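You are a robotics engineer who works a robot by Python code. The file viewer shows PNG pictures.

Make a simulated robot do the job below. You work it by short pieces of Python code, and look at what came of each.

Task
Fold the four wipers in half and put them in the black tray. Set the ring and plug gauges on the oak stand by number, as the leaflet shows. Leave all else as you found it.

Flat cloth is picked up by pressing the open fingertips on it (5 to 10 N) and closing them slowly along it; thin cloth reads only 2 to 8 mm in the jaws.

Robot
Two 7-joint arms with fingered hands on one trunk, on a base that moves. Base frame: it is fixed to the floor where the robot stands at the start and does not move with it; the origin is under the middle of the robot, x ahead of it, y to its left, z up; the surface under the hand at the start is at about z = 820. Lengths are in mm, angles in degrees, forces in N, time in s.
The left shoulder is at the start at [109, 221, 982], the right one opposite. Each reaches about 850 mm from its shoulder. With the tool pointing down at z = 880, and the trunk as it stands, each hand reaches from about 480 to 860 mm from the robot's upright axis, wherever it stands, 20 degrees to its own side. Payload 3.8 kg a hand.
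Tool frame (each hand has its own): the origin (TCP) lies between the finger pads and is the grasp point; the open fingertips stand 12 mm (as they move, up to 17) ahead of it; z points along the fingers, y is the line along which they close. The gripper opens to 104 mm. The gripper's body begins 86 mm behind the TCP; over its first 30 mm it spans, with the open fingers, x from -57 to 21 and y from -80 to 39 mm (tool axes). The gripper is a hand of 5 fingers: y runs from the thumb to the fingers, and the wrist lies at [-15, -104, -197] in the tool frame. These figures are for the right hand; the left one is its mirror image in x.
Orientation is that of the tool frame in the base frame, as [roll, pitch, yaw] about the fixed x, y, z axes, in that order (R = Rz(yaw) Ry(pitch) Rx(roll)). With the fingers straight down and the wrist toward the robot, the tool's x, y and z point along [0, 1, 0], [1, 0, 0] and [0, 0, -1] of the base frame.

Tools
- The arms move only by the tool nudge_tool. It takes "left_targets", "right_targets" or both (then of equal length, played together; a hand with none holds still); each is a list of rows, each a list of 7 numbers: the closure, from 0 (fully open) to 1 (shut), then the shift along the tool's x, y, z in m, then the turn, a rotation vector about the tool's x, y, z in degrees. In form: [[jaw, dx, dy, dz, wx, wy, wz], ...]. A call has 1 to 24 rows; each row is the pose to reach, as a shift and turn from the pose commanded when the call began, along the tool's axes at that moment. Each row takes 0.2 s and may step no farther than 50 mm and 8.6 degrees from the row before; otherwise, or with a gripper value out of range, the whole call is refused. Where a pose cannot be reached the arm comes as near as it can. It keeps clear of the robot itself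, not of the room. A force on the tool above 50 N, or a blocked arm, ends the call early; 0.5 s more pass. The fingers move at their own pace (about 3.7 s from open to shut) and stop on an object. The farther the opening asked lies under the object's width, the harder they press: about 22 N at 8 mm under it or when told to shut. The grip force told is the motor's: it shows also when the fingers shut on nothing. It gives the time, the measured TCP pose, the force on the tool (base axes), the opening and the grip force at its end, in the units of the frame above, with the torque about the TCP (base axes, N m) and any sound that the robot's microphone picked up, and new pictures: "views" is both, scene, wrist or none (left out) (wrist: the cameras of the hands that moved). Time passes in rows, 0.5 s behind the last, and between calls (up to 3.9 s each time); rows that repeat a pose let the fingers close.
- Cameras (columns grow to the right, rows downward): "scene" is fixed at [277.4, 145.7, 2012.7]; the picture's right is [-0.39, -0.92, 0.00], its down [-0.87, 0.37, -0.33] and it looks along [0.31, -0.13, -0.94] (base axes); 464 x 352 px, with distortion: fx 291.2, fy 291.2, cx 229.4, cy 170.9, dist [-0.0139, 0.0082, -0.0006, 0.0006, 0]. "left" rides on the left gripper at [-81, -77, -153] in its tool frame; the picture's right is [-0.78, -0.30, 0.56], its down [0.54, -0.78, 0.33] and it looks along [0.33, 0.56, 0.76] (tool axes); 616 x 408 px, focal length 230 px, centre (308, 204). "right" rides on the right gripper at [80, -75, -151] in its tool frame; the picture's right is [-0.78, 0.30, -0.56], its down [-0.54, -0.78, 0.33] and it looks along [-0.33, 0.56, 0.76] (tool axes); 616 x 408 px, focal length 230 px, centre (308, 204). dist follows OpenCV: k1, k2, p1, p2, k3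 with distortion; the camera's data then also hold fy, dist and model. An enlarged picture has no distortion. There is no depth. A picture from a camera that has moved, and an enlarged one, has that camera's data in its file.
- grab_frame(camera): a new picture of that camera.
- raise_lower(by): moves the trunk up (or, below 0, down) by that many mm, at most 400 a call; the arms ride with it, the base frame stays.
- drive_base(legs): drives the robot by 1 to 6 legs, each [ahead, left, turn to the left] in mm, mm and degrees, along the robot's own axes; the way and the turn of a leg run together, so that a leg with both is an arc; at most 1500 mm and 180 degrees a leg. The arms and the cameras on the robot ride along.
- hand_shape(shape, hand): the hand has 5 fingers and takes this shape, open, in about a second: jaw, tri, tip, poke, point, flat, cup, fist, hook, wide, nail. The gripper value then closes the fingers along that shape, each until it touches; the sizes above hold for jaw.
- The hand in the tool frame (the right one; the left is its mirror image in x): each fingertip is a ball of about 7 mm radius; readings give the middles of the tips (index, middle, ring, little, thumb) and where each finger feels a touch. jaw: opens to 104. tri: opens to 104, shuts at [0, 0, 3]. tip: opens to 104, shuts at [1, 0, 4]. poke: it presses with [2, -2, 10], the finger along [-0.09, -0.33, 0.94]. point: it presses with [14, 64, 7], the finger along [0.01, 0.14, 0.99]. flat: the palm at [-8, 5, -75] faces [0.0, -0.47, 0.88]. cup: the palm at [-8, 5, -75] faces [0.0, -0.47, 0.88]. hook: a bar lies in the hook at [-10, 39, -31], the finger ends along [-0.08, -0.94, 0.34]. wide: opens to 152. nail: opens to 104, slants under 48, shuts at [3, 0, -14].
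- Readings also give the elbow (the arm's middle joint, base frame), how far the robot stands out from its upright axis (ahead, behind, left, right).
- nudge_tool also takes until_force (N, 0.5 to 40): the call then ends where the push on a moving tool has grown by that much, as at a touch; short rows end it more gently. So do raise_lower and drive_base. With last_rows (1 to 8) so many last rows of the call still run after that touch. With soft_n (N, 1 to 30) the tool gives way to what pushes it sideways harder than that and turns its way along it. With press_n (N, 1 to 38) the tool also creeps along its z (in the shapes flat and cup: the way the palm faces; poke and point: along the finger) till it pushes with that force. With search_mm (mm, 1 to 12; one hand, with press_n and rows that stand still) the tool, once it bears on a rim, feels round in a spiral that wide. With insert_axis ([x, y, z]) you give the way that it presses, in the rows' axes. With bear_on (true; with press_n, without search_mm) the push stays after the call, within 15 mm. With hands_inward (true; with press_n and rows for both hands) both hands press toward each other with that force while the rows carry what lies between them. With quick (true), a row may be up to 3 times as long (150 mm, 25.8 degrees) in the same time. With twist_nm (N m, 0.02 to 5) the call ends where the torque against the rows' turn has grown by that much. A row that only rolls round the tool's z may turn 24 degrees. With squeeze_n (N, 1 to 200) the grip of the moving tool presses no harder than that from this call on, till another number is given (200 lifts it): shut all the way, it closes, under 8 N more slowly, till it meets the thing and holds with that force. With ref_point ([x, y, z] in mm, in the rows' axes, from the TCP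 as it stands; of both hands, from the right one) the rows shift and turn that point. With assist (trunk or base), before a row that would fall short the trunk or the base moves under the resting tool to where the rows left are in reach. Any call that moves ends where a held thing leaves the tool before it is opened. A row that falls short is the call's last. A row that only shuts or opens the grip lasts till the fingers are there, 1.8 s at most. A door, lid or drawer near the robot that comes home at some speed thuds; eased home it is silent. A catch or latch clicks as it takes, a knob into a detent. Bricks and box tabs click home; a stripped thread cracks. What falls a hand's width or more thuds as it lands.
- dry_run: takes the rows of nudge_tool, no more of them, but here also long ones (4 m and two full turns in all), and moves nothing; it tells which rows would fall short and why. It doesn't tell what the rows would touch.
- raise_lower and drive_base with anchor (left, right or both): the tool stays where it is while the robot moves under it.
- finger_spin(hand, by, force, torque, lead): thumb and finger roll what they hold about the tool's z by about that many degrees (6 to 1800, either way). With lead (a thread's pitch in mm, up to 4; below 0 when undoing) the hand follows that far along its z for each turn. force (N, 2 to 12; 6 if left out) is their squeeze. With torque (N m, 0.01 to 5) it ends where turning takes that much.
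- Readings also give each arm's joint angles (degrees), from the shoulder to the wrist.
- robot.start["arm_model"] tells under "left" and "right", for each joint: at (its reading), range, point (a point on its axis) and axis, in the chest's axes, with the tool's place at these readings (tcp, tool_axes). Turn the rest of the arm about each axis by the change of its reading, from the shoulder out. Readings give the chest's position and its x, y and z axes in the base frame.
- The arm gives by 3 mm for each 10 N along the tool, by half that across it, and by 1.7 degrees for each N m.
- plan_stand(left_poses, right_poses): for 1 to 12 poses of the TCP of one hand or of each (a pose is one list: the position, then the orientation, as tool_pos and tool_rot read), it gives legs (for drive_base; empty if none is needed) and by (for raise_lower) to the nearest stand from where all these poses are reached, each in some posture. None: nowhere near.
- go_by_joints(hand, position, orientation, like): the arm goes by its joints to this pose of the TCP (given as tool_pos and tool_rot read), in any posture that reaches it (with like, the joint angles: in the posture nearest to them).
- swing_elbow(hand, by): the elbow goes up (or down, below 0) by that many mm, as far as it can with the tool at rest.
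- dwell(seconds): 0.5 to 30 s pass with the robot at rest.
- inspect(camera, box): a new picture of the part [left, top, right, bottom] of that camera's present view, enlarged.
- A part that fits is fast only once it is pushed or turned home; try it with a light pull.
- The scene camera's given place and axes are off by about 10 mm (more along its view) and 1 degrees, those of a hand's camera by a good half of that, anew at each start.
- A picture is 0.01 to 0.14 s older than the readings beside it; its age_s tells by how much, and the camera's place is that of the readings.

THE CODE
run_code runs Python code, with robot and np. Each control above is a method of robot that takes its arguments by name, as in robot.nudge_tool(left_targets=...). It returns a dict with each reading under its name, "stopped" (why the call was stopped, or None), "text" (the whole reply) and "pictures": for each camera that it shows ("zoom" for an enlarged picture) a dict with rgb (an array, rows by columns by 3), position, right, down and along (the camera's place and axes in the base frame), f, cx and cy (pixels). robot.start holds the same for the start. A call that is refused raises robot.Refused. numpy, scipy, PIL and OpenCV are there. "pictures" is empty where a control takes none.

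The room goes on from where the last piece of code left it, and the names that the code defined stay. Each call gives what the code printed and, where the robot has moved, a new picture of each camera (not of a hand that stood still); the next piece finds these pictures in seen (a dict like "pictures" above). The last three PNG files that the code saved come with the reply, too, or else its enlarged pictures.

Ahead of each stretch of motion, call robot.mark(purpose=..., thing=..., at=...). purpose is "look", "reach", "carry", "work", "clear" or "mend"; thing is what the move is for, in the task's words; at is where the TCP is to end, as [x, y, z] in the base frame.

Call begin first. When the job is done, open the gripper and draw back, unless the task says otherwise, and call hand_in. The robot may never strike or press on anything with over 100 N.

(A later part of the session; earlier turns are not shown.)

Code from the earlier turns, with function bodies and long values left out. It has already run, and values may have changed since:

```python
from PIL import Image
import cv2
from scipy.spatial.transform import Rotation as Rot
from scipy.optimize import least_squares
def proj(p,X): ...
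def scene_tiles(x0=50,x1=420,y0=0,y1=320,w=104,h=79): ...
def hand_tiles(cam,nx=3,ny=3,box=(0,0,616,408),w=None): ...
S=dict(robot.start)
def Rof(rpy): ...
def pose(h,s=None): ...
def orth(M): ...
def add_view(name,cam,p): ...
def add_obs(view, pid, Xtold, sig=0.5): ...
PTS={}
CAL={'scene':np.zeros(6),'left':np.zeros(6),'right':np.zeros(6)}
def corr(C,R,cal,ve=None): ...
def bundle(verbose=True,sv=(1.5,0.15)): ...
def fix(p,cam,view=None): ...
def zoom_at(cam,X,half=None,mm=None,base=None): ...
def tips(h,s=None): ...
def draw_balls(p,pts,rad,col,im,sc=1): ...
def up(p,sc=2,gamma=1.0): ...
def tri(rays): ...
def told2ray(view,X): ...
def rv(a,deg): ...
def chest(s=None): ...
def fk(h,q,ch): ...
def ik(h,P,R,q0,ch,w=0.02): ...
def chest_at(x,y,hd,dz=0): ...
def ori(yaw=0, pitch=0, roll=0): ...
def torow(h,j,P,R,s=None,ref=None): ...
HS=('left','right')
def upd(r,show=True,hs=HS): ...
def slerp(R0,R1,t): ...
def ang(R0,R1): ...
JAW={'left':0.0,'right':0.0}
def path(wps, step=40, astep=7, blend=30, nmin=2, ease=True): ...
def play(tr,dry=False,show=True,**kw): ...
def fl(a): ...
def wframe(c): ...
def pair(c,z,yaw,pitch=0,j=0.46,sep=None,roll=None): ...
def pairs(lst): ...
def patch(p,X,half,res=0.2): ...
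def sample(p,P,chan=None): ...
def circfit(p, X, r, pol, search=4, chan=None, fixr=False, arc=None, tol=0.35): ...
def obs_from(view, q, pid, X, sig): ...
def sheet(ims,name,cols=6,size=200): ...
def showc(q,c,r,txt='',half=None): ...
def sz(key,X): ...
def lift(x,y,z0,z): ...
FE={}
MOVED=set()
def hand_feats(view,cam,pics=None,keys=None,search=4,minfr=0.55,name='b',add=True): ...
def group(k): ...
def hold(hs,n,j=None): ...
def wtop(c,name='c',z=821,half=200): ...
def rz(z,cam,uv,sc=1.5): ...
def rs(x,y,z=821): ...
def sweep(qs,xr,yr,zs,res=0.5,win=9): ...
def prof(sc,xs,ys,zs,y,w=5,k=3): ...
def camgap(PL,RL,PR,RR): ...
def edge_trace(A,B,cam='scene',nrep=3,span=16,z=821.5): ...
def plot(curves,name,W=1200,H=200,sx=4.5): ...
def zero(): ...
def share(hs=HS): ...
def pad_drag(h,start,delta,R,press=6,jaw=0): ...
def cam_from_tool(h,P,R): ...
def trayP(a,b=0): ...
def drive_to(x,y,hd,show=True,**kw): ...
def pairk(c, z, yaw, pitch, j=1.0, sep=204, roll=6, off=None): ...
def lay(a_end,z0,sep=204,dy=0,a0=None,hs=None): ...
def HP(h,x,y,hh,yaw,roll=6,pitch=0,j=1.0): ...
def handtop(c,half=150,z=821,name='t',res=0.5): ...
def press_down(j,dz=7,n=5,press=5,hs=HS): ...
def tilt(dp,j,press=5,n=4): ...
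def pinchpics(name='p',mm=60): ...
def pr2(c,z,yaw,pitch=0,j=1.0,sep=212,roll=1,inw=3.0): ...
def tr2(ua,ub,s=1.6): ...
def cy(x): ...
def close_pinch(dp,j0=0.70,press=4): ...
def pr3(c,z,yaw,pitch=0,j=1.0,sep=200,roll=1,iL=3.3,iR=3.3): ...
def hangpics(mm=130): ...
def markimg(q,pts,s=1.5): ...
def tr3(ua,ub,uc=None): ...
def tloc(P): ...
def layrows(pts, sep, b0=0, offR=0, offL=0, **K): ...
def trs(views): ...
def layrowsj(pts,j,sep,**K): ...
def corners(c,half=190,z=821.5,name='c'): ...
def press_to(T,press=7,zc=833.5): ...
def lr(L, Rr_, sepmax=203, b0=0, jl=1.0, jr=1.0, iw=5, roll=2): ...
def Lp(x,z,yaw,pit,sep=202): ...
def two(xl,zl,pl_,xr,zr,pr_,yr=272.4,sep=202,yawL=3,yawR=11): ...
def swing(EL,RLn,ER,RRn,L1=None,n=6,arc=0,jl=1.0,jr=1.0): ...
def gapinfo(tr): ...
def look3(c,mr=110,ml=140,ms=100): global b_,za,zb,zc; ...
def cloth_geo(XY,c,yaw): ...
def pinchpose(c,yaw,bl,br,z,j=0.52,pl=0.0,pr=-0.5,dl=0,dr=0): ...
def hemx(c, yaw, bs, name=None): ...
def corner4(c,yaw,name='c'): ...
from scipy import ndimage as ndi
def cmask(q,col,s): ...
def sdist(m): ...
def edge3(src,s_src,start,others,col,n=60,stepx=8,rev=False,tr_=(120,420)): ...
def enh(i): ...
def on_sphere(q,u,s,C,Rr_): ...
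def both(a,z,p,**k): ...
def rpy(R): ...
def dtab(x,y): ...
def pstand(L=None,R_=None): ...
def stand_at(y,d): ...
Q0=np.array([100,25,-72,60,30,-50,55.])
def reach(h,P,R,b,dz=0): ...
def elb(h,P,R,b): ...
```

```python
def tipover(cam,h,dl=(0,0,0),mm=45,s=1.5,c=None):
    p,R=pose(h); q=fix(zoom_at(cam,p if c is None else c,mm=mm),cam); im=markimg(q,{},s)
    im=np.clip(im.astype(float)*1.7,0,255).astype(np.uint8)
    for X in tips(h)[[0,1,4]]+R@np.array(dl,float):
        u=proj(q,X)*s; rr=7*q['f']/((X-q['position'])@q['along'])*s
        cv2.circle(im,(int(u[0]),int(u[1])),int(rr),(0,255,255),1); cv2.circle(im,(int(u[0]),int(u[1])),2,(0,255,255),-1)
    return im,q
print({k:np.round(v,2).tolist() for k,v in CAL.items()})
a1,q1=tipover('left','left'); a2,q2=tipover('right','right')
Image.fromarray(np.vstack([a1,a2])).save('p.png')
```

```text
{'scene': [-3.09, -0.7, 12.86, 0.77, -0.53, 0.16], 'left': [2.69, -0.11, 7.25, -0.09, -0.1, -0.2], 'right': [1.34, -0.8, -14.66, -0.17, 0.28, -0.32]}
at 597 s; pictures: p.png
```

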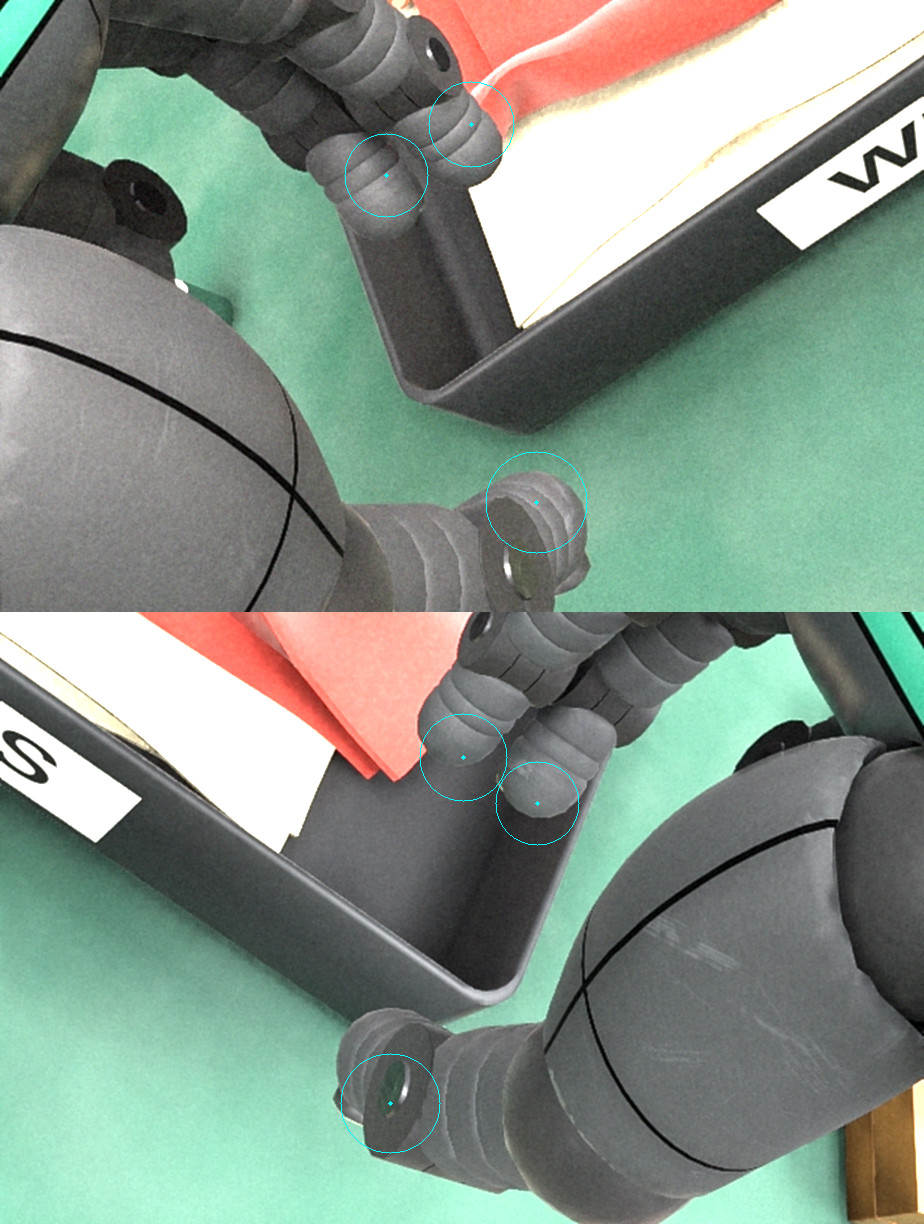

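```python
a3,q3=tipover('right','left',mm=40,c=tips('left')[0]+[-15,0,0]); a4,q4=tipover('left','right',mm=40,c=tips('right')[0]+[-15,0,0])
Image.fromarray(np.vstack([a3,a4])).save('p.png')
a5,q5=tipover('scene','left',mm=40,s=2); Image.fromarray(a5).save('s.png')
```

```text
at 597 s; pictures: p.png, s.png
```

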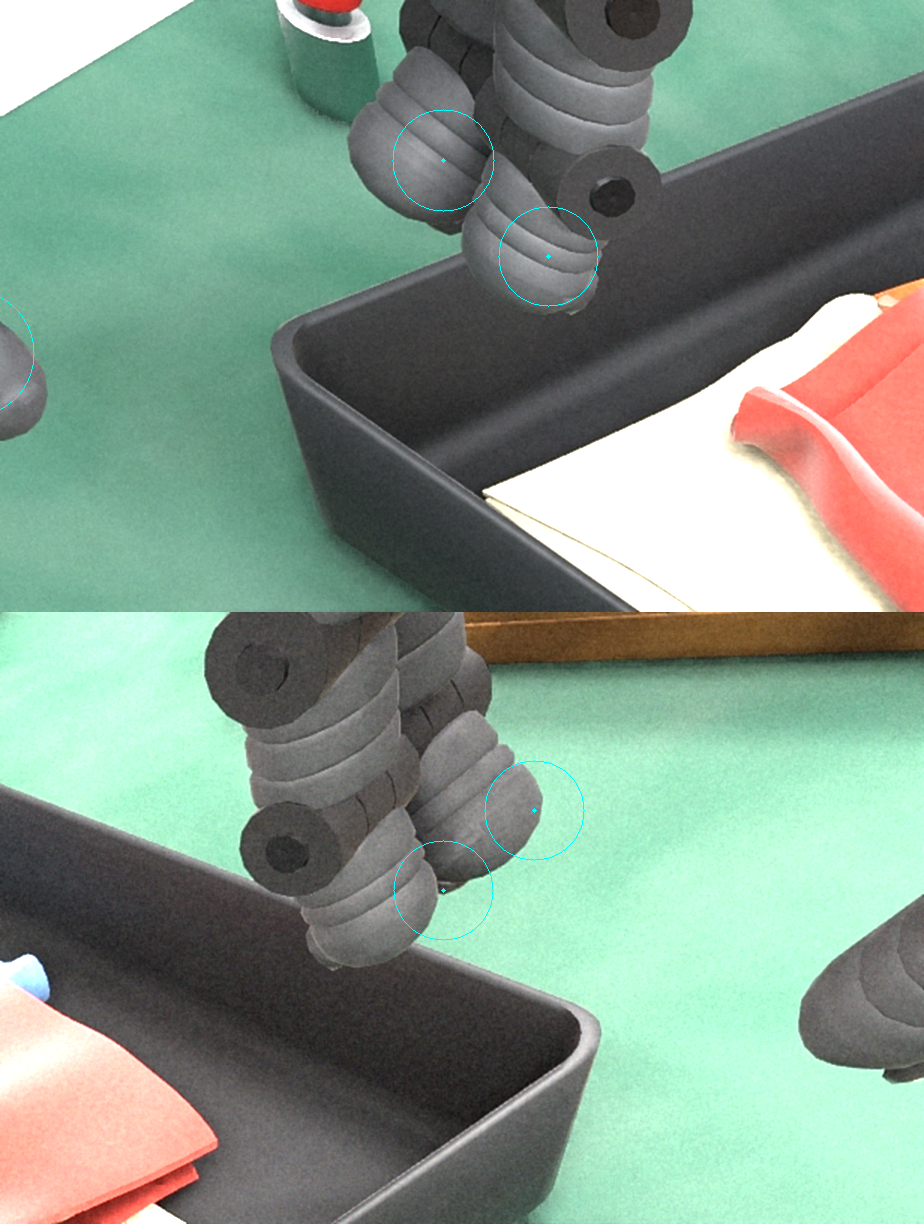

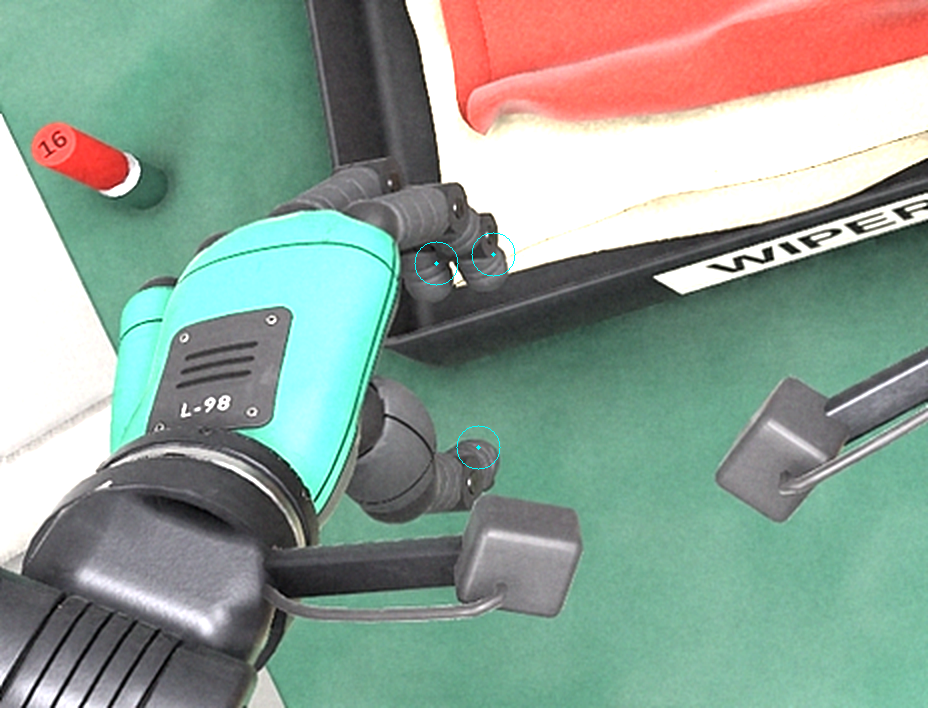

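```python
obsL=[(q1,1.5,0,(461,147)),(q1,1.5,1,(383,199)),(q1,1.5,4,(537,523)),(q3,1.5,0,(530,255)),(q3,1.5,1,(412,158)),(q5,2,0,(486,270)),(q5,2,1,(431,282)),(q5,2,4,(479,462))]
obsR=[(q2,1.5,0,(463,111)),(q2,1.5,1,(538,166)),(q2,1.5,4,(386,445)),(q4,1.5,0,(378,296)),(q4,1.5,1,(482,208))]
DL={}
for h,ob in (('left',obsL),('right',obsR)):
    p,R=pose(h); tp=tips(h)
    def f(d): return np.concatenate([(proj(q,tp[i]+R@d)*s-u)/s*((tp[i]-q['position'])@q['along'])/q['f']*(1 if q is q1 or q is q2 else 0.4) for q,s,i,u in ob])
    s_=least_squares(f,np.zeros(3)); DL[h]=s_.x; print(h,s_.x.round(1),s_.fun.round(1))
# the plug by the scene camera
zc=fix(zoom_at('scene',[771,611,850],mm=30),'scene')
for z_,r_ in ((882.1,7.5),):
    c,rr,fr,rms=circfit(zc,[770.9,610.7,z_],r_,0,4); print(c,rr,fr)
print(FE.keys(),FE['p16t'] if 'p16t' in FE else None,FE['h16'],FE['g16'],FE['r20'])
for hd,yaw in ((0,10),(0,25)):
    print(hd,yaw,reach('left',[771,611,862],ori(yaw),S['robot x, y, heading']))
```

```text
left [ 2.3 -2.6  0.9] [ 1.1 -0.1 -0.  -0.4 -0.6  0.9 -0.7  0.1 -0.   0.1  0.2 -0.6  0.  -1.  -0.8 -0.6]
right [0.9 6.6 2.8] [-0.2  0.6 -0.7 -0.9  0.7  0.2  0.6 -0.5 -0.4  0.1]
[771.  610.6 882.1] 7.2039502001008175 0.9777777777777777
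dict_keys(['h16', 'r16', 'h20', 'r20', 'h25', 'r25', 'h30', 'r30', 'h35', 'r35', 'g16', 'g20', 'g25', 'g30', 'g35', 'p16t', 'p20t', 'p25t', 'p30t', 'p35t']) {'r': 7.5, 'pol': -1, 'chan': (1, 0, 0)} {'r': np.float64(9.239759515950594), 'pol': 1, 'chan': None} {'r': np.float64(4.29932378502298), 'pol': -1, 'chan': (0, 0, 1)} {'r': np.float64(22.620268575950632), 'pol': -1, 'chan': None}
0 10 (array([104.2,  38.6, -64.3,  64.1,  56.4, -75.4,  31.4]), np.float64(0.0026347125389902786), np.float64(0.0023607114024754463))
0 25 (array([105.3,  35.7, -66.2,  63.5,  48.9, -81.6,  47.5]), np.float64(0.0030032138584538725), np.float64(0.0010569028521977585))
at 597 s; pictures: 1365_zoom.png
```

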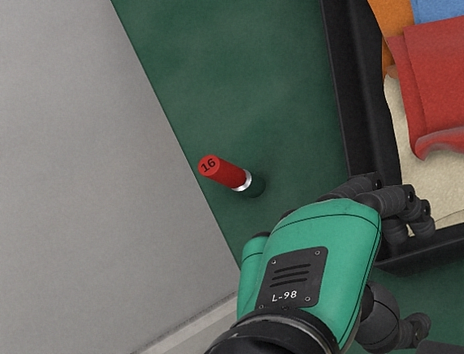

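```python
def tcp(h): p,R=pose(h); return p+R@DL[h]
def aim(h,X,R): return np.array(X,float)-R@DL[h]
def plugpos(cam,n,X=None,show=None):
    # top disc of the handle of a standing plug, from that camera
    X=PTS['p%dt'%n] if X is None else X; F=FE['p%dt'%n]
    q=fix(zoom_at(cam,np.array(X)-[0,0,22],mm=42),cam); c,rr,fr,rms=circfit(q,X,7.1,0,6,None,tol=0.45)
    return q,c,rr,fr
def drawcyl(im,q,C,ax,segs,s=1.5,col=(0,255,255)):
    ax=np.array(ax,float); u=np.cross(ax,[0,1,0]); u/=np.linalg.norm(u); v=np.cross(ax,u); th=np.linspace(0,2*np.pi,60)
    for hh,r_ in segs:
        P=np.array(C)+ax*hh+r_*(np.cos(th)[:,None]*u+np.sin(th)[:,None]*v); uv=proj(q,P)*s
        cv2.polylines(im,[np.round(uv*16).astype(np.int32)],True,col,1,cv2.LINE_AA,4)
    return im
R16=ori(12); P16=np.array([771,610.6,867.])
robot.mark(purpose='reach',thing='plug gauge 16',at=[771,611,867])
tr=path({'left':[(0.66,aim('left',P16+[-25,-22,75],R16),R16),(0.72,aim('left',P16+[0,0,38],R16),R16)]},step=30,astep=6,blend=20); print(len(tr['left']))
r=play(tr)
q,c,rr,fr=plugpos('left',16); print(c,rr,fr)
Image.fromarray(drawcyl(markimg(q,{}),q,[c[0],c[1],820],[0,0,1],[(0,8),(20,8),(62.1,7)])).save('p.png')
```

```text
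10
t 599.9 stopped: None base [9.2, 313.4, 0.2] chest z 997.8
  left [773.9, 608.3, 905.9] [-179.8, 0.2, 102.0] F [-0.5, 0.7, -0.3] w 27.0 g 0.0 q [112, 37, -70, 60, 61, -77, 32]
   left joints allow a turn about the tool's z of [50.0, -60.0]
[769.9 609.1 882.1] 7.443141335209945 0.4777777777777778
at 600 s; pictures: scene, left, p.png
```

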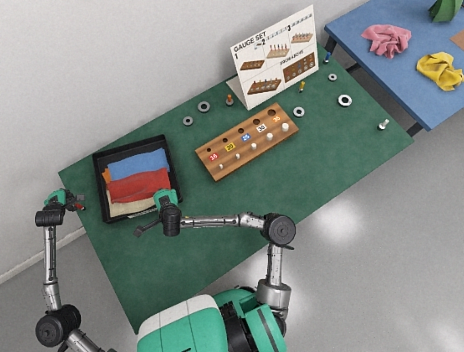

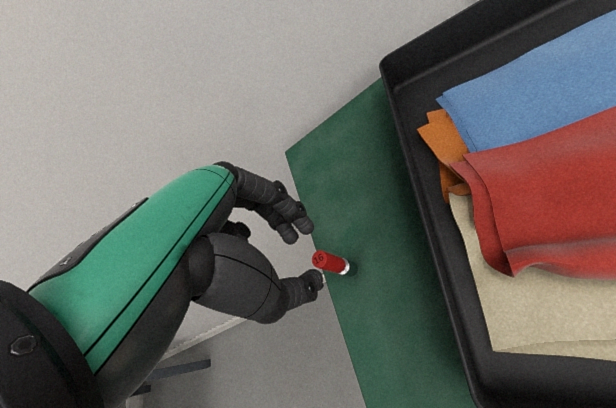

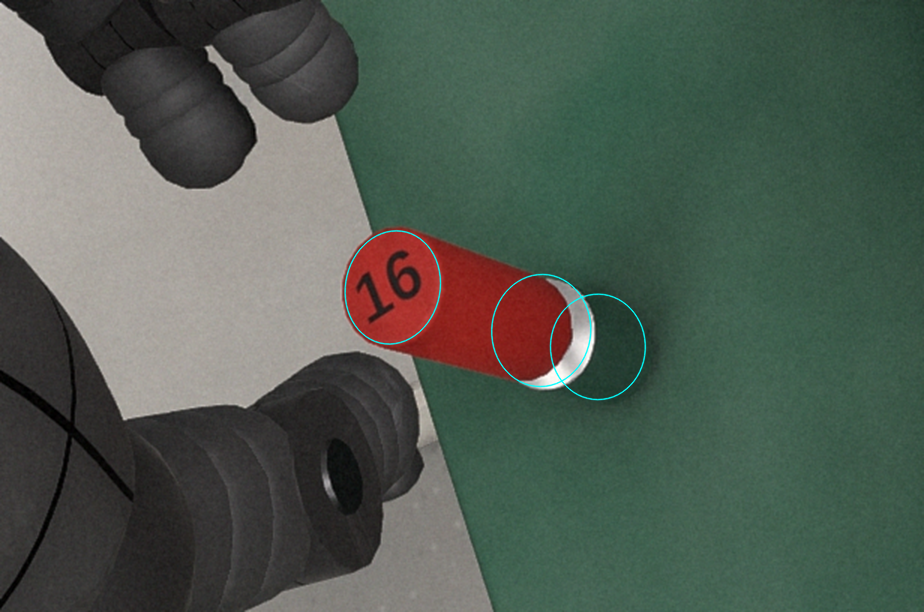

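```python
def descend_grip(h,X,R,jaw,sq=7.5,nrows=5,step=14):
    tr=path({h:[(jaw,aim(h,X,R),R)]},step=step,astep=4); tr[h]=[(jaw,P,R_) for j,P,R_ in tr[h]]
    r=play(tr,show=False,until_force=4)
    if r['stopped']: print('STOP',r['stopped']); return r
    r=upd(robot.nudge_tool(**{h+'_targets':[[1.0,0,0,0,0,0,0]]*nrows},squeeze_n=sq),True,[h]); JAW[h]=1.0; print(S[h+'_fingertips'][:2],S[h+'_fingertips'][4],{k:v for k,v in S.items() if 'touch' in k}); return r
r=descend_grip('left',[769.9,609.1,867],R16,0.76)
p,R=pose('left'); q=fix(zoom_at('left',p-[0,0,15],mm=42),'left')
Image.fromarray(drawcyl(markimg(q,{}),q,[769.9,609.1,820],[0,0,1],[(0,8),(19.5,8),(62.1,7.5)])).save('p.png')
```

```text
t 604.0 stopped: None base [9.2, 313.4, 0.2] chest z 997.7
  left [774.1, 607.6, 867.9] [179.9, -0.2, 102.1] F [-0.1, 0.7, -0.3] w 7.0 g 7.1 q [108, 38, -71, 63, 59, -74, 35]
   left_mean force [-0.16, 0.66, -0.29]
   left_touch [[-5.3, 6.1, 4.0], [4.6, 5.0, 4.6], None, None, [0.5, -7.2, 3.2]]
   right_mean force [0.2, 0.46, 0.49]
   left joints allow a turn about the tool's z of [60.0, -60.0]
[[-8.9, 8.6, 3.8], [7.8, 9.5, 4.0]] [1.2, -13.2, 2.8] {'left_touch': [[-5.3, 6.1, 4.0], [4.6, 5.0, 4.6], None, None, [0.5, -7.2, 3.2]]}
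at 604 s; pictures: scene, left, p.png
```

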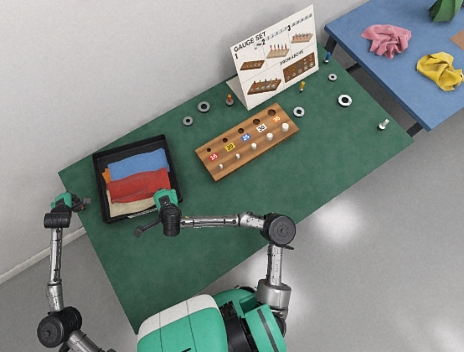

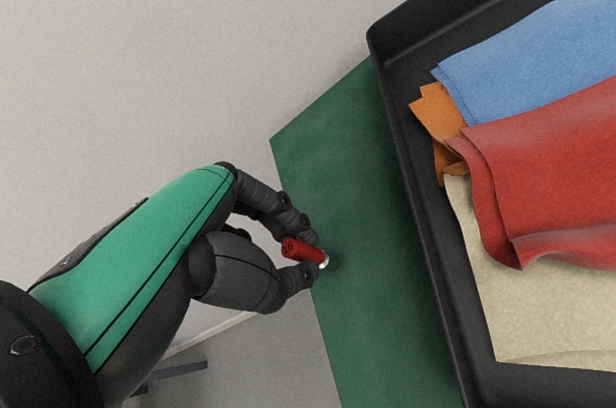

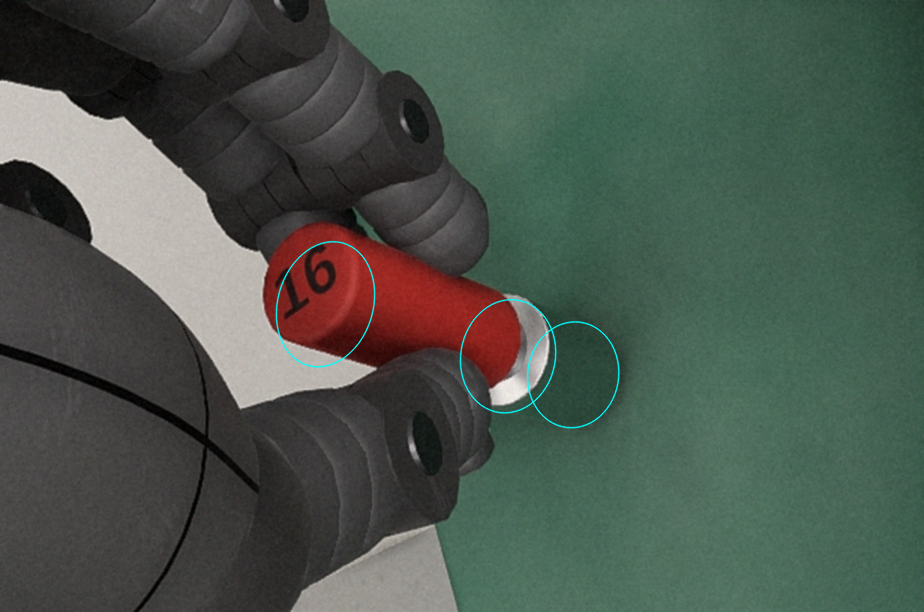

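```python
def shoulder(h,b): return np.array(b[:2])+(rv([0,0,1],b[2])@[109,221 if h=='left' else -221,0])[:2]
def radial(h,P,b): d=np.array(P[:2])-shoulder(h,b); return np.degrees(np.arctan2(d[1],d[0]))
TK=[('h16','left',895),('p35t','left',867),('h35','left',895),('p20t','left',867),('h20','left',895),('p25t','right',867),('h25','right',895),('p30t','right',867),('h30','right',895),('r20','left',831),('r30','left',831),('r25','left',831),('g20','left',885),('g25','left',885),('g30','left',885),('r35','right',831),('g35','right',885),('r16','right',831),('g16','right',885)]
for y,hd in [(-400,2),(-370,2),(-370,0),(-350,5),(-400,-5),(-370,20)]:
    b=(stand_at(y,-188),y,hd); print(np.round(b),[(k,elb(h,[*PTS[k][:2],z],ori(radial(h,PTS[k],b)),b)) for k,h,z in TK])
print(pstand(L=[([1000,-143,867],ori(5))],R_=[([1034,-676,867],ori(-5))]))
print(pstand(L=[([1026,-24,831],ori(10))],R_=[([936,-659,831],ori(-5))]))
print(pstand(R_=[([1034,-676,867],ori(-5))]),pstand(R_=[([960,-560,867],ori(0))]),pstand(L=[([932,-300,867],ori(0))]),pstand(L=[([950,-200,867],ori(0))]),pstand(L=[([932,-482,867],ori(-20))]))
```

```text
[ 225. -400.    2.] [('h16', 103), ('p35t', 56), ('h35', 96), ('p20t', 54), ('h20', 106), ('p25t', 45), ('h25', 43), ('p30t', -21), ('h30', 65), ('r20', 42), ('r30', 32), ('r25', 97), ('g20', 129), ('g25', 128), ('g30', 125), ('r35', 122), ('g35', 103), ('r16', 86), ('g16', -35)]
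[ 219. -370.    2.] [('h16', 105), ('p35t', 53), ('h35', 92), ('p20t', 43), ('h20', 107), ('p25t', 40), ('h25', 53), ('p30t', -15), ('h30', 70), ('r20', 45), ('r30', 32), ('r25', 92), ('g20', 129), ('g25', 127), ('g30', 122), ('r35', 120), ('g35', 106), ('r16', 84), ('g16', -21)]
[ 219. -370.    0.] [('h16', 106), ('p35t', 57), ('h35', 95), ('p20t', 48), ('h20', 108), ('p25t', 34), ('h25', 48), ('p30t', -13), ('h30', 67), ('r20', 49), ('r30', 38), ('r25', 94), ('g20', 130), ('g25', 129), ('g30', 124), ('r35', 118), ('g35', 104), ('r16', 82), ('g16', -27)]
[ 216. -350.    5.] [('h16', 103), ('p35t', 45), ('h35', 86), ('p20t', -2), ('h20', 104), ('p25t', 42), ('h25', 63), ('p30t', -13), ('h30', 78), ('r20', 40), ('r30', 13), ('r25', 84), ('g20', 127), ('g25', 124), ('g30', 118), ('r35', 121), ('g35', 111), ('r16', 85), ('g16', -4)]
[ 225. -400.   -5.] [('h16', 108), ('p35t', 67), ('h35', 103), ('p20t', 67), ('h20', 112), ('p25t', 20), ('h25', -15), ('p30t', -14), ('h30', 51), ('r20', 53), ('r30', 48), ('r25', 105), ('g20', 133), ('g25', 133), ('g30', 130), ('r35', 116), ('g35', 96), ('r16', 78), ('g16', -61)]
[ 219. -370.   20.] [('h16', 88), ('p35t', -13), ('h35', 67), ('p20t', -36), ('h20', 88), ('p25t', 66), ('h25', 82), ('p30t', -24), ('h30', 94), ('r20', -17), ('r30', -27), ('r25', 67), ('g20', 114), ('g25', 111), ('g30', 105), ('r35', 131), ('g35', 124), ('r16', 99), ('g16', 70)]
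([312.0, -436.0, 15.0], 'd', -108, 'by', 100.0)
legs: None
by: None
([312.0, -436.0, 15.0], 'd', -108, 'by', 100.0) ([236.0, -211.0, 30.0], 'd', -144, 'by', 100.0) ([161.0, -286.0, -30.0], 'd', -231, 'by', 0.0) ([236.0, -286.0, -15.0], 'd', -157, 'by', 100.0) ([312.0, -511.0, 0.0], 'd', -121, 'by', 100.0)
at 604 s; pictures: scene
```

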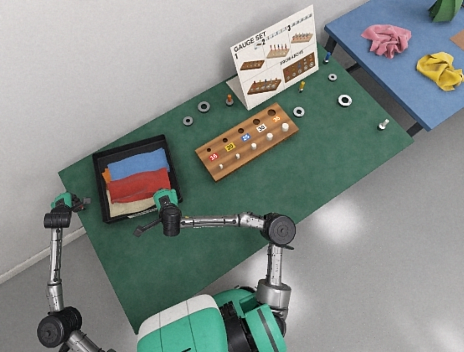

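```python
B=(stand_at(-375,-197),-375,1)
print(np.round(B))
Q1=np.array([95,50,-65,120,55,-95,65.])
def reach2(h,P,R,b):
    best=None
    for q0 in (Q0,Q1,np.array([60,70,-30,125,60,-95,60.]),np.array([130,50,-80,125,80,-95,70.])):
        q,e1,e2=ik(h,np.array(P,float),R,q0,chest_at(*b))
        if best is None or e1+e2*3<best[1]+best[2]*3-0.05: best=(q,e1,e2)
    return best
for yaw in (-80,-60,-40,-20,0,20,40,60):
    q,e1,e2=reach2('right',[612.6,-725,867],ori(yaw),B); print(yaw,q.round(),round(e1,1),round(e2,1),fk('right',q,chest_at(*B))[2][3].round())
for k,h,z in TK:
    y0=radial(h,PTS[k],B); q,e1,e2=reach2(h,[*PTS[k][:2],z],ori(y0),B); print(k,h,round(y0),q.round().astype(int).tolist(),round(e1,1))
```

```text
[ 211. -375.    1.]
-80 [  25.  115.    9.  140.   88. -103.  129.] 0.0 0.0 [ 350. -856. 1113.]
-60 [  64.   93.  -24.  142.   73. -113.  103.] 7.2 3.1 [ 348. -885. 1006.]
-40 [ 109.  100.  -67.  142.   75. -100.   79.] 12.6 5.5 [ 308. -886.  996.]
-20 [111. 110. -69. 142.  81. -83.  53.] 11.7 5.1 [ 259. -879.  993.]
0 [115. 117. -74. 142.  89. -71.  28.] 4.7 2.0 [ 223. -868.  984.]
20 [119. 119. -79. 138. 100. -68.   2.] 0.0 0.0 [ 217. -866.  973.]
40 [122. 115. -83. 131. 112. -72. -22.] 0.0 0.0 [ 235. -872.  968.]
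60 [122. 110. -85. 123. 121. -79. -43.] 0.0 0.0 [ 262. -880.  973.]
h16 left 21 [104, 75, -64, 103, 66, -83, 45] 0.0
p35t left 1 [106, 25, -63, 51, 57, -73, 22] 0.0
h35 left -15 [106, 32, -67, 92, 63, -82, 39] 0.0
p20t left -28 [108, -8, -64, 43, 57, -71, 18] 0.0
h20 left 12 [104, 67, -64, 105, 66, -84, 46] 0.0
p25t right -7 [110, 23, -58, 30, 55, -68, 12] 0.0
h25 right 42 [110, -18, -63, 45, 59, -73, 19] 0.0
p30t right -24 [111, 108, -69, 142, 80, -87, 59] 12.4
h30 right 36 [108, -1, -67, 65, 61, -77, 28] 0.0
r20 left 18 [104, 38, -60, 41, 56, -67, 17] 0.0
r30 left 10 [107, 22, -58, 26, 54, -64, 10] 0.0
r25 left -28 [102, 20, -73, 92, 59, -76, 41] 0.0
g20 left 12 [105, 82, -65, 128, 70, -85, 55] 0.0
g25 left 1 [104, 69, -65, 127, 69, -86, 55] 0.0
g30 left -10 [105, 55, -66, 122, 67, -86, 52] 0.0
r35 right -6 [99, 72, -70, 117, 62, -77, 53] 0.0
g35 right 32 [107, 24, -70, 103, 64, -83, 45] 0.0
r16 right -6 [99, 50, -67, 80, 59, -73, 36] 0.0
g16 right 58 [123, -21, -90, 59, 84, -49, 31] 27.5
at 604 s; pictures: none, as the robot has not moved
```

```python
B=(216,-382,1.0); b=S['robot x, y, heading']
def rel_now(X,Rw,B):
    b=S['robot x, y, heading']; Rz=rv([0,0,1],b[2]-B[2]); return np.array([b[0],b[1],0])+Rz@(np.array(X,float)-[B[0],B[1],0]),Rz@Rw
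GZ={16:tcp('left')[2]-820}
X,R=rel_now([804.6,36.7,955],ori(20),B); print(X,dtab(*B[:2]))
robot.mark(purpose='carry',thing='plug gauge 16',at=[805,37,875])
p,Rl=pose('left')
tr=path({'left':[(1.0,p+[0,0,45],Rl),(1.0,X,R)]},step=30,astep=6,blend=25); r=play(tr,show=False); print(r['stopped'],S['left_grasp_force'])
r=drive_to(*B); print(dtab(*S['robot x, y, heading'][:2]),tcp('left'),S.get('left_touch'))
```

```text
[603.6 723.8 955. ] -193.533
None 7.7
t 610.7 stopped: None base [214.3, -385.3, 0.4] chest z 996.7
  left [808.7, 26.2, 954.1] [179.8, 0.0, 109.3] F [-0.3, 0.6, -1.1] w 7.0 g 7.6 q [111, 73, -62, 99, 69, -90, 40]
  right [810.0, -423.6, 959.6] [177.1, -3.1, 91.1] F [0.1, 0.3, 0.8] w 39.4 g 0.0 q [129, 34, -83, 103, 73, -86, 69]
   left_touch [[-5.0, 6.4, 3.7], [5.5, 5.4, 4.2], None, None, [0.2, -6.5, 3.6]]
-195.7817 [805.5  27.6 953.2] [[-5.0, 6.4, 3.7], [5.5, 5.4, 4.2], None, None, [0.2, -6.5, 3.6]]
at 611 s; pictures: scene, right, left
```

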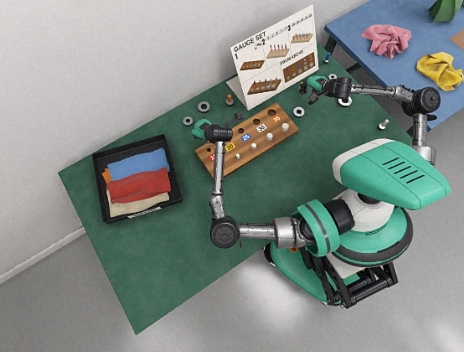

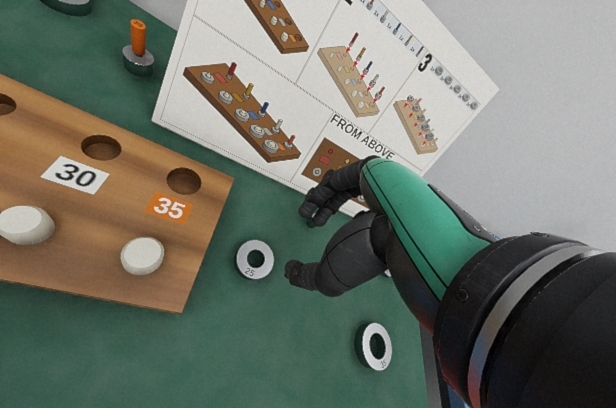

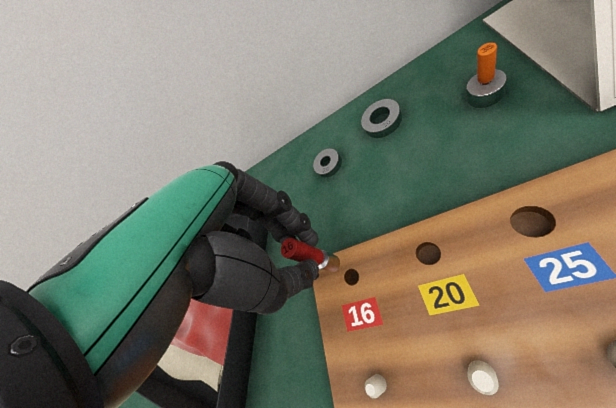

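```python
def viewfit(cam,keys,search=4,show=None,minfr=0.5):
    # pose error of this view from known circles; returns a function that corrects pictures and points
    base=robot.grab_frame(camera=cam)['pictures'][cam]; q0=fix(base,cam); ob=[]; ims=[]
    for k in keys:
        if k in MOVED: continue
        X=PTS[k]; F=FE[k]; uv=proj(q0,X)
        if not(10<uv[0]<606 and 10<uv[1]<398) or (X-q0['position'])@q0['along']<0: continue
        q=fix(zoom_at(cam,X,mm=F['r']+10,base=base),cam)
        c,r_,fr,rms=circfit(q,X,F['r'],F['pol'],search,F['chan'],tol=0.45)
        good=fr>=minfr and abs(r_-F['r'])<0.9
        if good: ob.append((k,X,c))
        ims.append((k,round(fr,2),(c-X)[:2].round(1).tolist(),good))
    C=q0['position']
    def f(x):
        Rr_=Rot.from_rotvec(np.radians(x[3:])).as_matrix(); r=[]
        for k,X,c in ob:
            d=Rr_@(c-C); Y=C+x[:3]+d*(X[2]-C[2]-x[2])/d[2]; r+=list((Y-X)[:2]/(0.25+0.0006*np.linalg.norm(X-C)))
        return np.concatenate([r,x[:3]/2.5,x[3:]/0.3])
    s=least_squares(f,np.zeros(6),loss='soft_l1'); x=s.x; Rr_=Rot.from_rotvec(np.radians(x[3:])).as_matrix()
    def T(X): return C+x[:3]+(np.asarray(X,float)-C)@Rr_.T
    print(cam,ims,'\n   fit',x.round(2).tolist(),'res',np.abs(s.fun[:-6]).max().round(1) if ob else None)
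    return T,Rr_,base
def edgescore(q,img,P,N,d=0.35):
    a=proj(q,P+N*d); b=proj(q,P-N*d)
    g=np.stack([ndi.map_coordinates(img[...,c],[a[:,1],a[:,0]],order=1,mode='nearest')-ndi.map_coordinates(img[...,c],[b[:,1],b[:,0]],order=1,mode='nearest') for c in range(3)],-1)
    return np.sqrt(np.linalg.norm(g,axis=1)+1)
def plugmodel(B_,ax,n,camC,HH=19.5):
    u=np.cross(ax,[0,1,0]); u/=np.linalg.norm(u); v=np.cross(ax,u); w=camC-B_; ph=np.arctan2(w@v,w@u); P=[];N=[]
    def arc(h_,r_,a0,a1,k):
        th=ph+np.radians(np.linspace(a0,a1,k)); D=np.cos(th)[:,None]*u+np.sin(th)[:,None]*v; P.append(B_+ax*h_+r_*D); N.append(D)
    def side(h0,h1,r_,k):
        for sg in (1,-1):
            th=ph+sg*np.arccos(r_/np.hypot(w@u,w@v)); D=np.cos(th)*u+np.sin(th)*v; P.append(B_+np.linspace(h0,h1,k)[:,None]*ax+r_*D); N.append(np.tile(D,(k,1)))
    arc(61.5,7.5,90,270,30); side(26,61,7.5,14); arc(HH,n/2,-90,90,30); side(1,HH-1,n/2,8); arc(0.3,n/2,-85,85,30)
    return np.vstack(P),np.vstack(N)
from scipy.optimize import minimize
def heldplug(h,n,name='p',HH=19.5):
    p,R=pose(h); G_=tcp(h); q=fix(zoom_at(h,G_-[0,0,16],mm=30+n*0.4),h); img=cv2.GaussianBlur(q['rgb'].astype(np.float32),(0,0),1.2)
    def geo(x):
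        ax=np.array([x[2],x[3],50.]); ax/=np.linalg.norm(ax); Cg=G_+[x[0],x[1],-4]; return Cg-ax*(GZ[n]-4+x[4]),ax
    def cost(x):
        B_,ax=geo(x); P,N=plugmodel(B_,ax,n,q['position'],HH); return -edgescore(q,img,P,N).mean()+0.03*(x[4]/1.0)**2+0.01*(x[0]**2+x[1]**2)
    rng=np.random.default_rng(0); c0=[np.append(rng.normal(0,[1.5,1.5,2,2]),0) for _ in range(500)]; c0.sort(key=cost)
    s=min((minimize(cost,x,method='Nelder-Mead',options=dict(initial_simplex=np.vstack([x,x+np.eye(5)*0.6]),maxfev=500)) for x in c0[:6]),key=lambda s:s.fun)
    B_,ax=geo(s.x); im=markimg(q,{}); P,N=plugmodel(B_,ax,n,q['position'],HH)
    for u in proj(q,P)*1.5+0.25: cv2.circle(im,(int(u[0]),int(u[1])),1,(0,255,255),-1)
    if name: Image.fromarray(im).save(name+'.png')
    print('plug fit',s.x.round(2),'bottom',B_.round(1),'tilt',np.degrees(ax[:2]).round(1)); return B_,ax
KH=['h16','h20','h25','h30','h35','g16','g20','g25','g30','g35']
T_,Rv,_b=viewfit('left',KH+['r20','r30']); B_,ax=heldplug('left',16); print(T_(B_),T_(B_)-B_)
```

```text
left [('h16', np.float64(1.0), [-5.9, -0.7], np.True_), ('h20', np.float64(1.0), [-5.8, -1.1], np.True_), ('h25', np.float64(1.0), [-5.5, -1.2], np.True_), ('g16', np.float64(0.44), [-4.9, -2.9], np.False_), ('g20', np.float64(0.57), [-5.5, -2.5], np.False_), ('r20', np.float64(1.0), [-6.0, -1.0], np.True_), ('r30', np.float64(1.0), [-6.4, -1.0], np.True_)] 
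   fit [4.67, 1.1, -0.77, 0.01, -0.25, -0.05] res 0.3
plug fit [ 1.1  1.5  2.7  3.  -0.3] bottom [804.3  26.5 906.6] tilt [3.  3.5]
[809.9  27.6 906. ] [ 5.6  1.1 -0.6]
at 611 s; pictures: p.png
```

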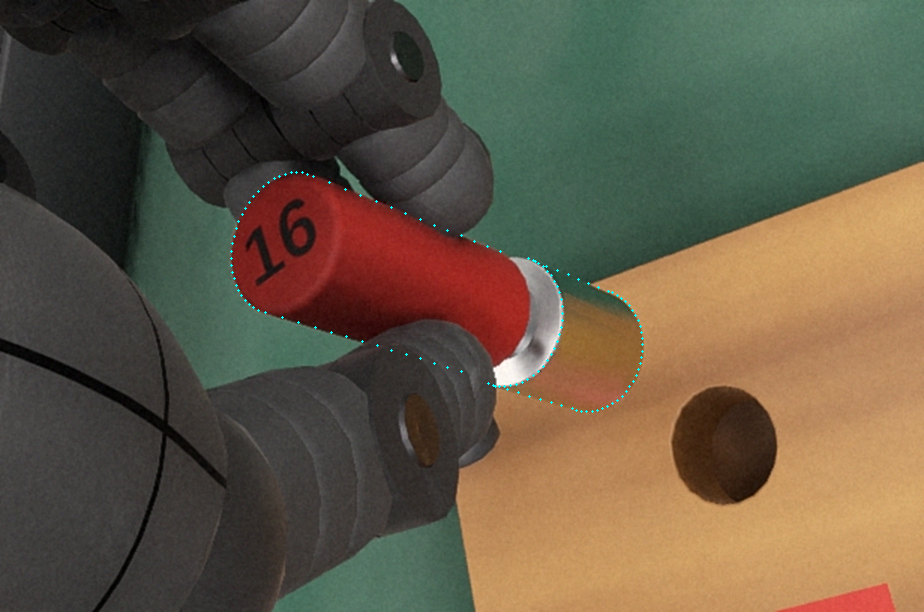

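```python
def align_rot(ax,k=1.0):
    v=np.cross(ax,[0,0,1.]); s=np.linalg.norm(v); return np.eye(3) if s<1e-6 else rv(v/s,np.degrees(np.arcsin(s))*k)
def move_point(h,Xnow,Xnew,Rd=np.eye(3)):
    # told pose that takes a point riding with the hand from Xnow to Xnew while turning by Rd
    p,R=pose(h); return np.array(Xnew,float)+Rd@(p-np.array(Xnow,float)),Rd@R
off=T_(B_)-B_
P,R=move_point('left',B_,PTS['h16']+[0,0,5]-off,align_rot(Rv@ax))
r=play(path({'left':[(1.0,P,R)]},step=16,astep=3))
T_,Rv,_b=viewfit('left',KH+['r20','r30'],search=8); B_,ax=heldplug('left',16); print(T_(B_)-PTS['h16'],T_(B_)-B_)
```

```text
t 612.3 stopped: None base [214.2, -385.1, 0.4] chest z 996.9
  left [800.8, 33.4, 898.1] [175.9, -2.1, 109.4] F [-0.3, 0.6, -0.9] w 6.5 g 7.2 q [103, 80, -64, 108, 64, -80, 44]
   left_touch [[-6.4, 5.5, 3.7], [4.4, 5.7, 2.9], None, None, [-0.4, -6.5, 3.0]]
   left joints allow a turn about the tool's z of [130.0, -130.0]
left [('h16', np.float64(0.67), [-5.1, 0.2], np.True_), ('h20', np.float64(1.0), [-5.0, -0.6], np.True_), ('h25', np.float64(1.0), [-4.7, -0.8], np.True_), ('g16', np.float64(0.62), [-5.7, 0.1], np.True_), ('g20', np.float64(0.68), [-5.2, -0.7], np.True_), ('r20', np.float64(1.0), [-5.0, -0.2], np.True_), ('r30', np.float64(1.0), [-5.5, -0.4], np.True_)] 
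   fit [4.26, 1.04, -1.14, -0.1, -0.27, -0.07] res 0.4
plug fit [ 2.   1.4  0.8  1.  -0.3] bottom [799.   35.4 850.4] tilt [0.9 1.2]
[-0.4 -0.6  4.6] [ 5.3  0.7 -1.1]
at 612 s; pictures: scene, left, p.png
```

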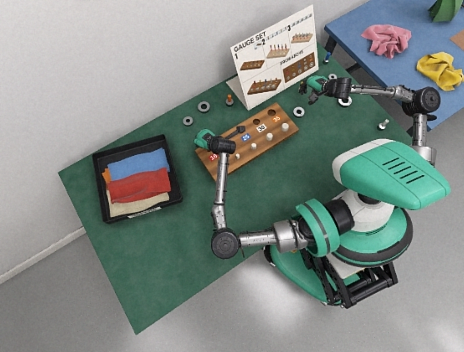

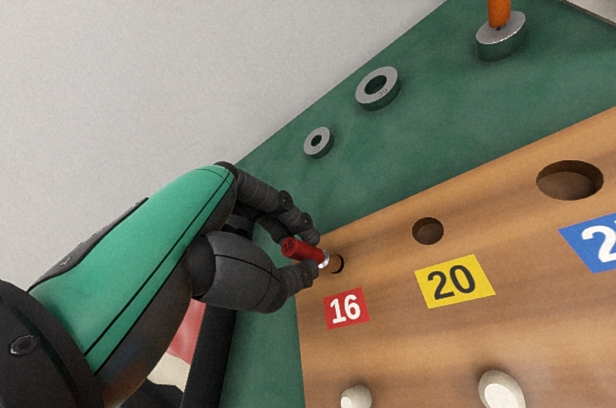

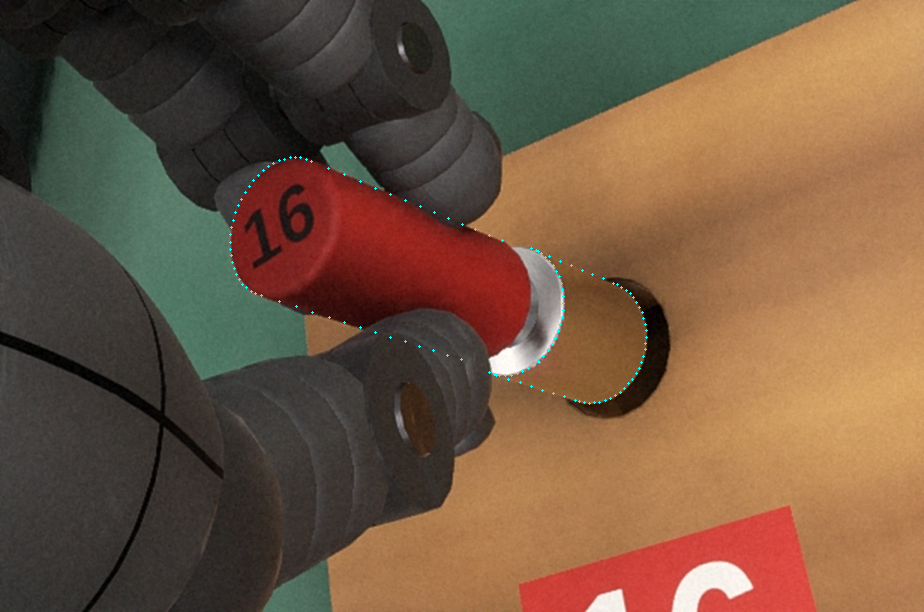

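```python
def lower(h,dxy,depth,F=2.5,step=4,Rd=np.eye(3)):
    p,R=pose(h); n=int(np.ceil(depth/step)); P0=p+[dxy[0],dxy[1],0]
    tr={h:[(JAW[h],P0-[0,0,1.0],Rd@R)]+[(JAW[h],P0-[0,0,1+(depth-1)*(i+1)/n],Rd@R) for i in range(n)]}
    r=play(tr,until_force=F); print('went',(pose(h)[0]-p).round(1),S.get(h+'_touch')); return r
e_=T_(B_)-PTS['h16']
r=lower('left',-e_[:2],26)
B_,ax=heldplug('left',16); print(B_+[5.3,0.7,-1.1]-PTS['h16'])
```

```text
t 614.4 stopped: stopped in row 8 (left hand): the force on the tool changed by as much as was asked; the commanded pose now lies on the row's line, as far along as the tool got base [214.2, -385.1, 0.4] chest z 996.9
  left [801.1, 33.6, 880.2] [175.8, -2.1, 109.5] F [-0.1, 0.8, 0.6] w 5.7 g 7.3 q [101, 82, -65, 109, 63, -77, 46]
   left_touch [[-6.0, 5.9, 4.5], [4.7, 5.5, 3.9], None, None, [0.0, -6.9, 2.6]]
   left joints allow a turn about the tool's z of [130.0, -140.0]
   stopped in row 8 (left hand) the force on the tool changed by as much as was asked; the commanded pose now lies on the row's line, as far along as the tool got
went [  0.3   0.2 -17.9] [[-6.0, 5.9, 4.5], [4.7, 5.5, 3.9], None, None, [0.0, -6.9, 2.6]]
plug fit [ 1.9  1.7  1.7  1.1 -0.4] bottom [798.4  35.8 832.6] tilt [1.9 1.3]
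[ -0.9  -0.2 -13.2]
at 614 s; pictures: scene, left, p.png
```

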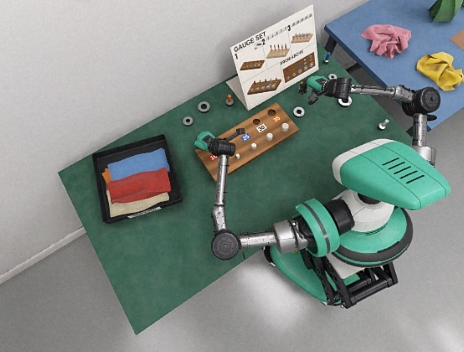

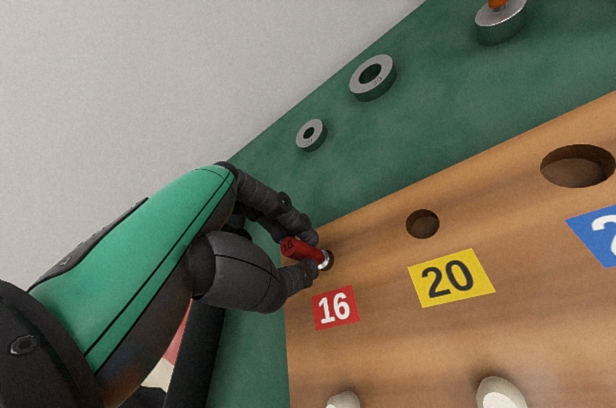

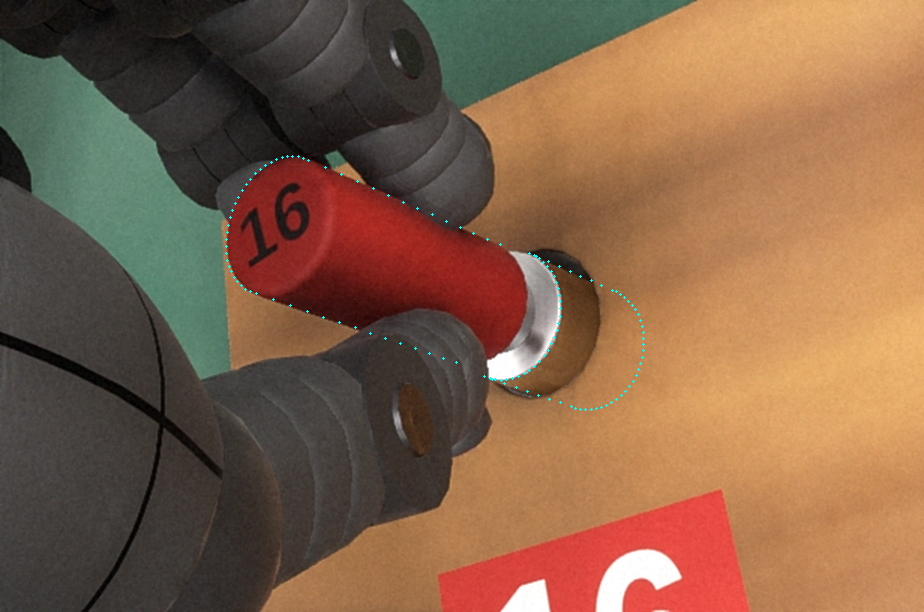

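```python
T2,_,_=viewfit('right',KH+['r25','r35'],search=8); OFF={'left':np.array([5.3,0.7,-1.0]),'right':T2(tcp('right'))-tcp('right')}; print(OFF)
def waim(h,X,R): return aim(h,np.array(X,float)-OFF[h],R)
def release_rows(h,jaw=0.72,up=0.0,n=3):
    p,R=pose(h); return [(jaw,p+[0,0,up*(i+1)/n],R) for i in range(n)]
R35=ori(3); X=PTS['p35t']*[1,1,0]+[0,0,905]
robot.mark(purpose='clear',thing='plug gauge 16',at=[round(a) for a in pose('left')[0]+[0,0,45]])
p,R=pose('left'); r=play({'left':release_rows('left')+[(0.72,p+[0,0,z],R) for z in (6,18,34)]},show=False); print(r['stopped'])
robot.mark(purpose='reach',thing='plug gauge 35',at=[1000,-143,867])
tr=path({'left':[(0.72,p+[12,-10,62],R),(0.72,waim('left',X+[-35,30,35],R35),R35),(0.72,waim('left',X,R35),R35)]},step=36,astep=6,blend=20); print(len(tr['left']))
r=play(tr)
q,c,rr,fr=plugpos('left',35,PTS['p35t']-OFF['left']); print(c,rr,fr,c+OFF['left'],tcp('left'))
Image.fromarray(drawcyl(markimg(q,{}),q,[c[0],c[1],c[2]-62.1],[0,0,1],[(0,17.5),(19.5,17.5),(62.1,7.5)])).save('p.png')
```

```text
right [('h30', np.float64(1.0), [-2.7, -0.7], np.True_), ('h35', np.float64(1.0), [-2.3, -1.1], np.True_), ('g30', np.float64(0.88), [-3.1, -0.8], np.True_), ('g35', np.float64(0.89), [-2.9, -1.3], np.True_), ('r25', np.float64(1.0), [-2.4, -1.9], np.True_), ('r35', np.float64(1.0), [-3.2, -1.2], np.True_)] 
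   fit [3.15, 2.19, -0.9, -0.16, 0.01, -0.01] res 0.8
{'left': array([ 5.3,  0.7, -1. ]), 'right': array([ 3.1,  1.7, -0.7])}
None
11
t 619.7 stopped: None base [214.2, -385.1, 0.4] chest z 998.4
  left [997.1, -146.3, 905.8] [-179.7, -0.2, 93.2] F [-0.5, 1.0, -0.3] w 30.8 g 0.0 q [111, 28, -65, 52, 59, -76, 24]
   left joints allow a turn about the tool's z of [40.0, -50.0]
[ 995.3 -143.5  883.1] 7.372840854712738 0.9888888888888889 [1000.6 -142.8  882.1] [ 994.4 -144.1  904.9]
at 620 s; pictures: scene, left, p.png
```

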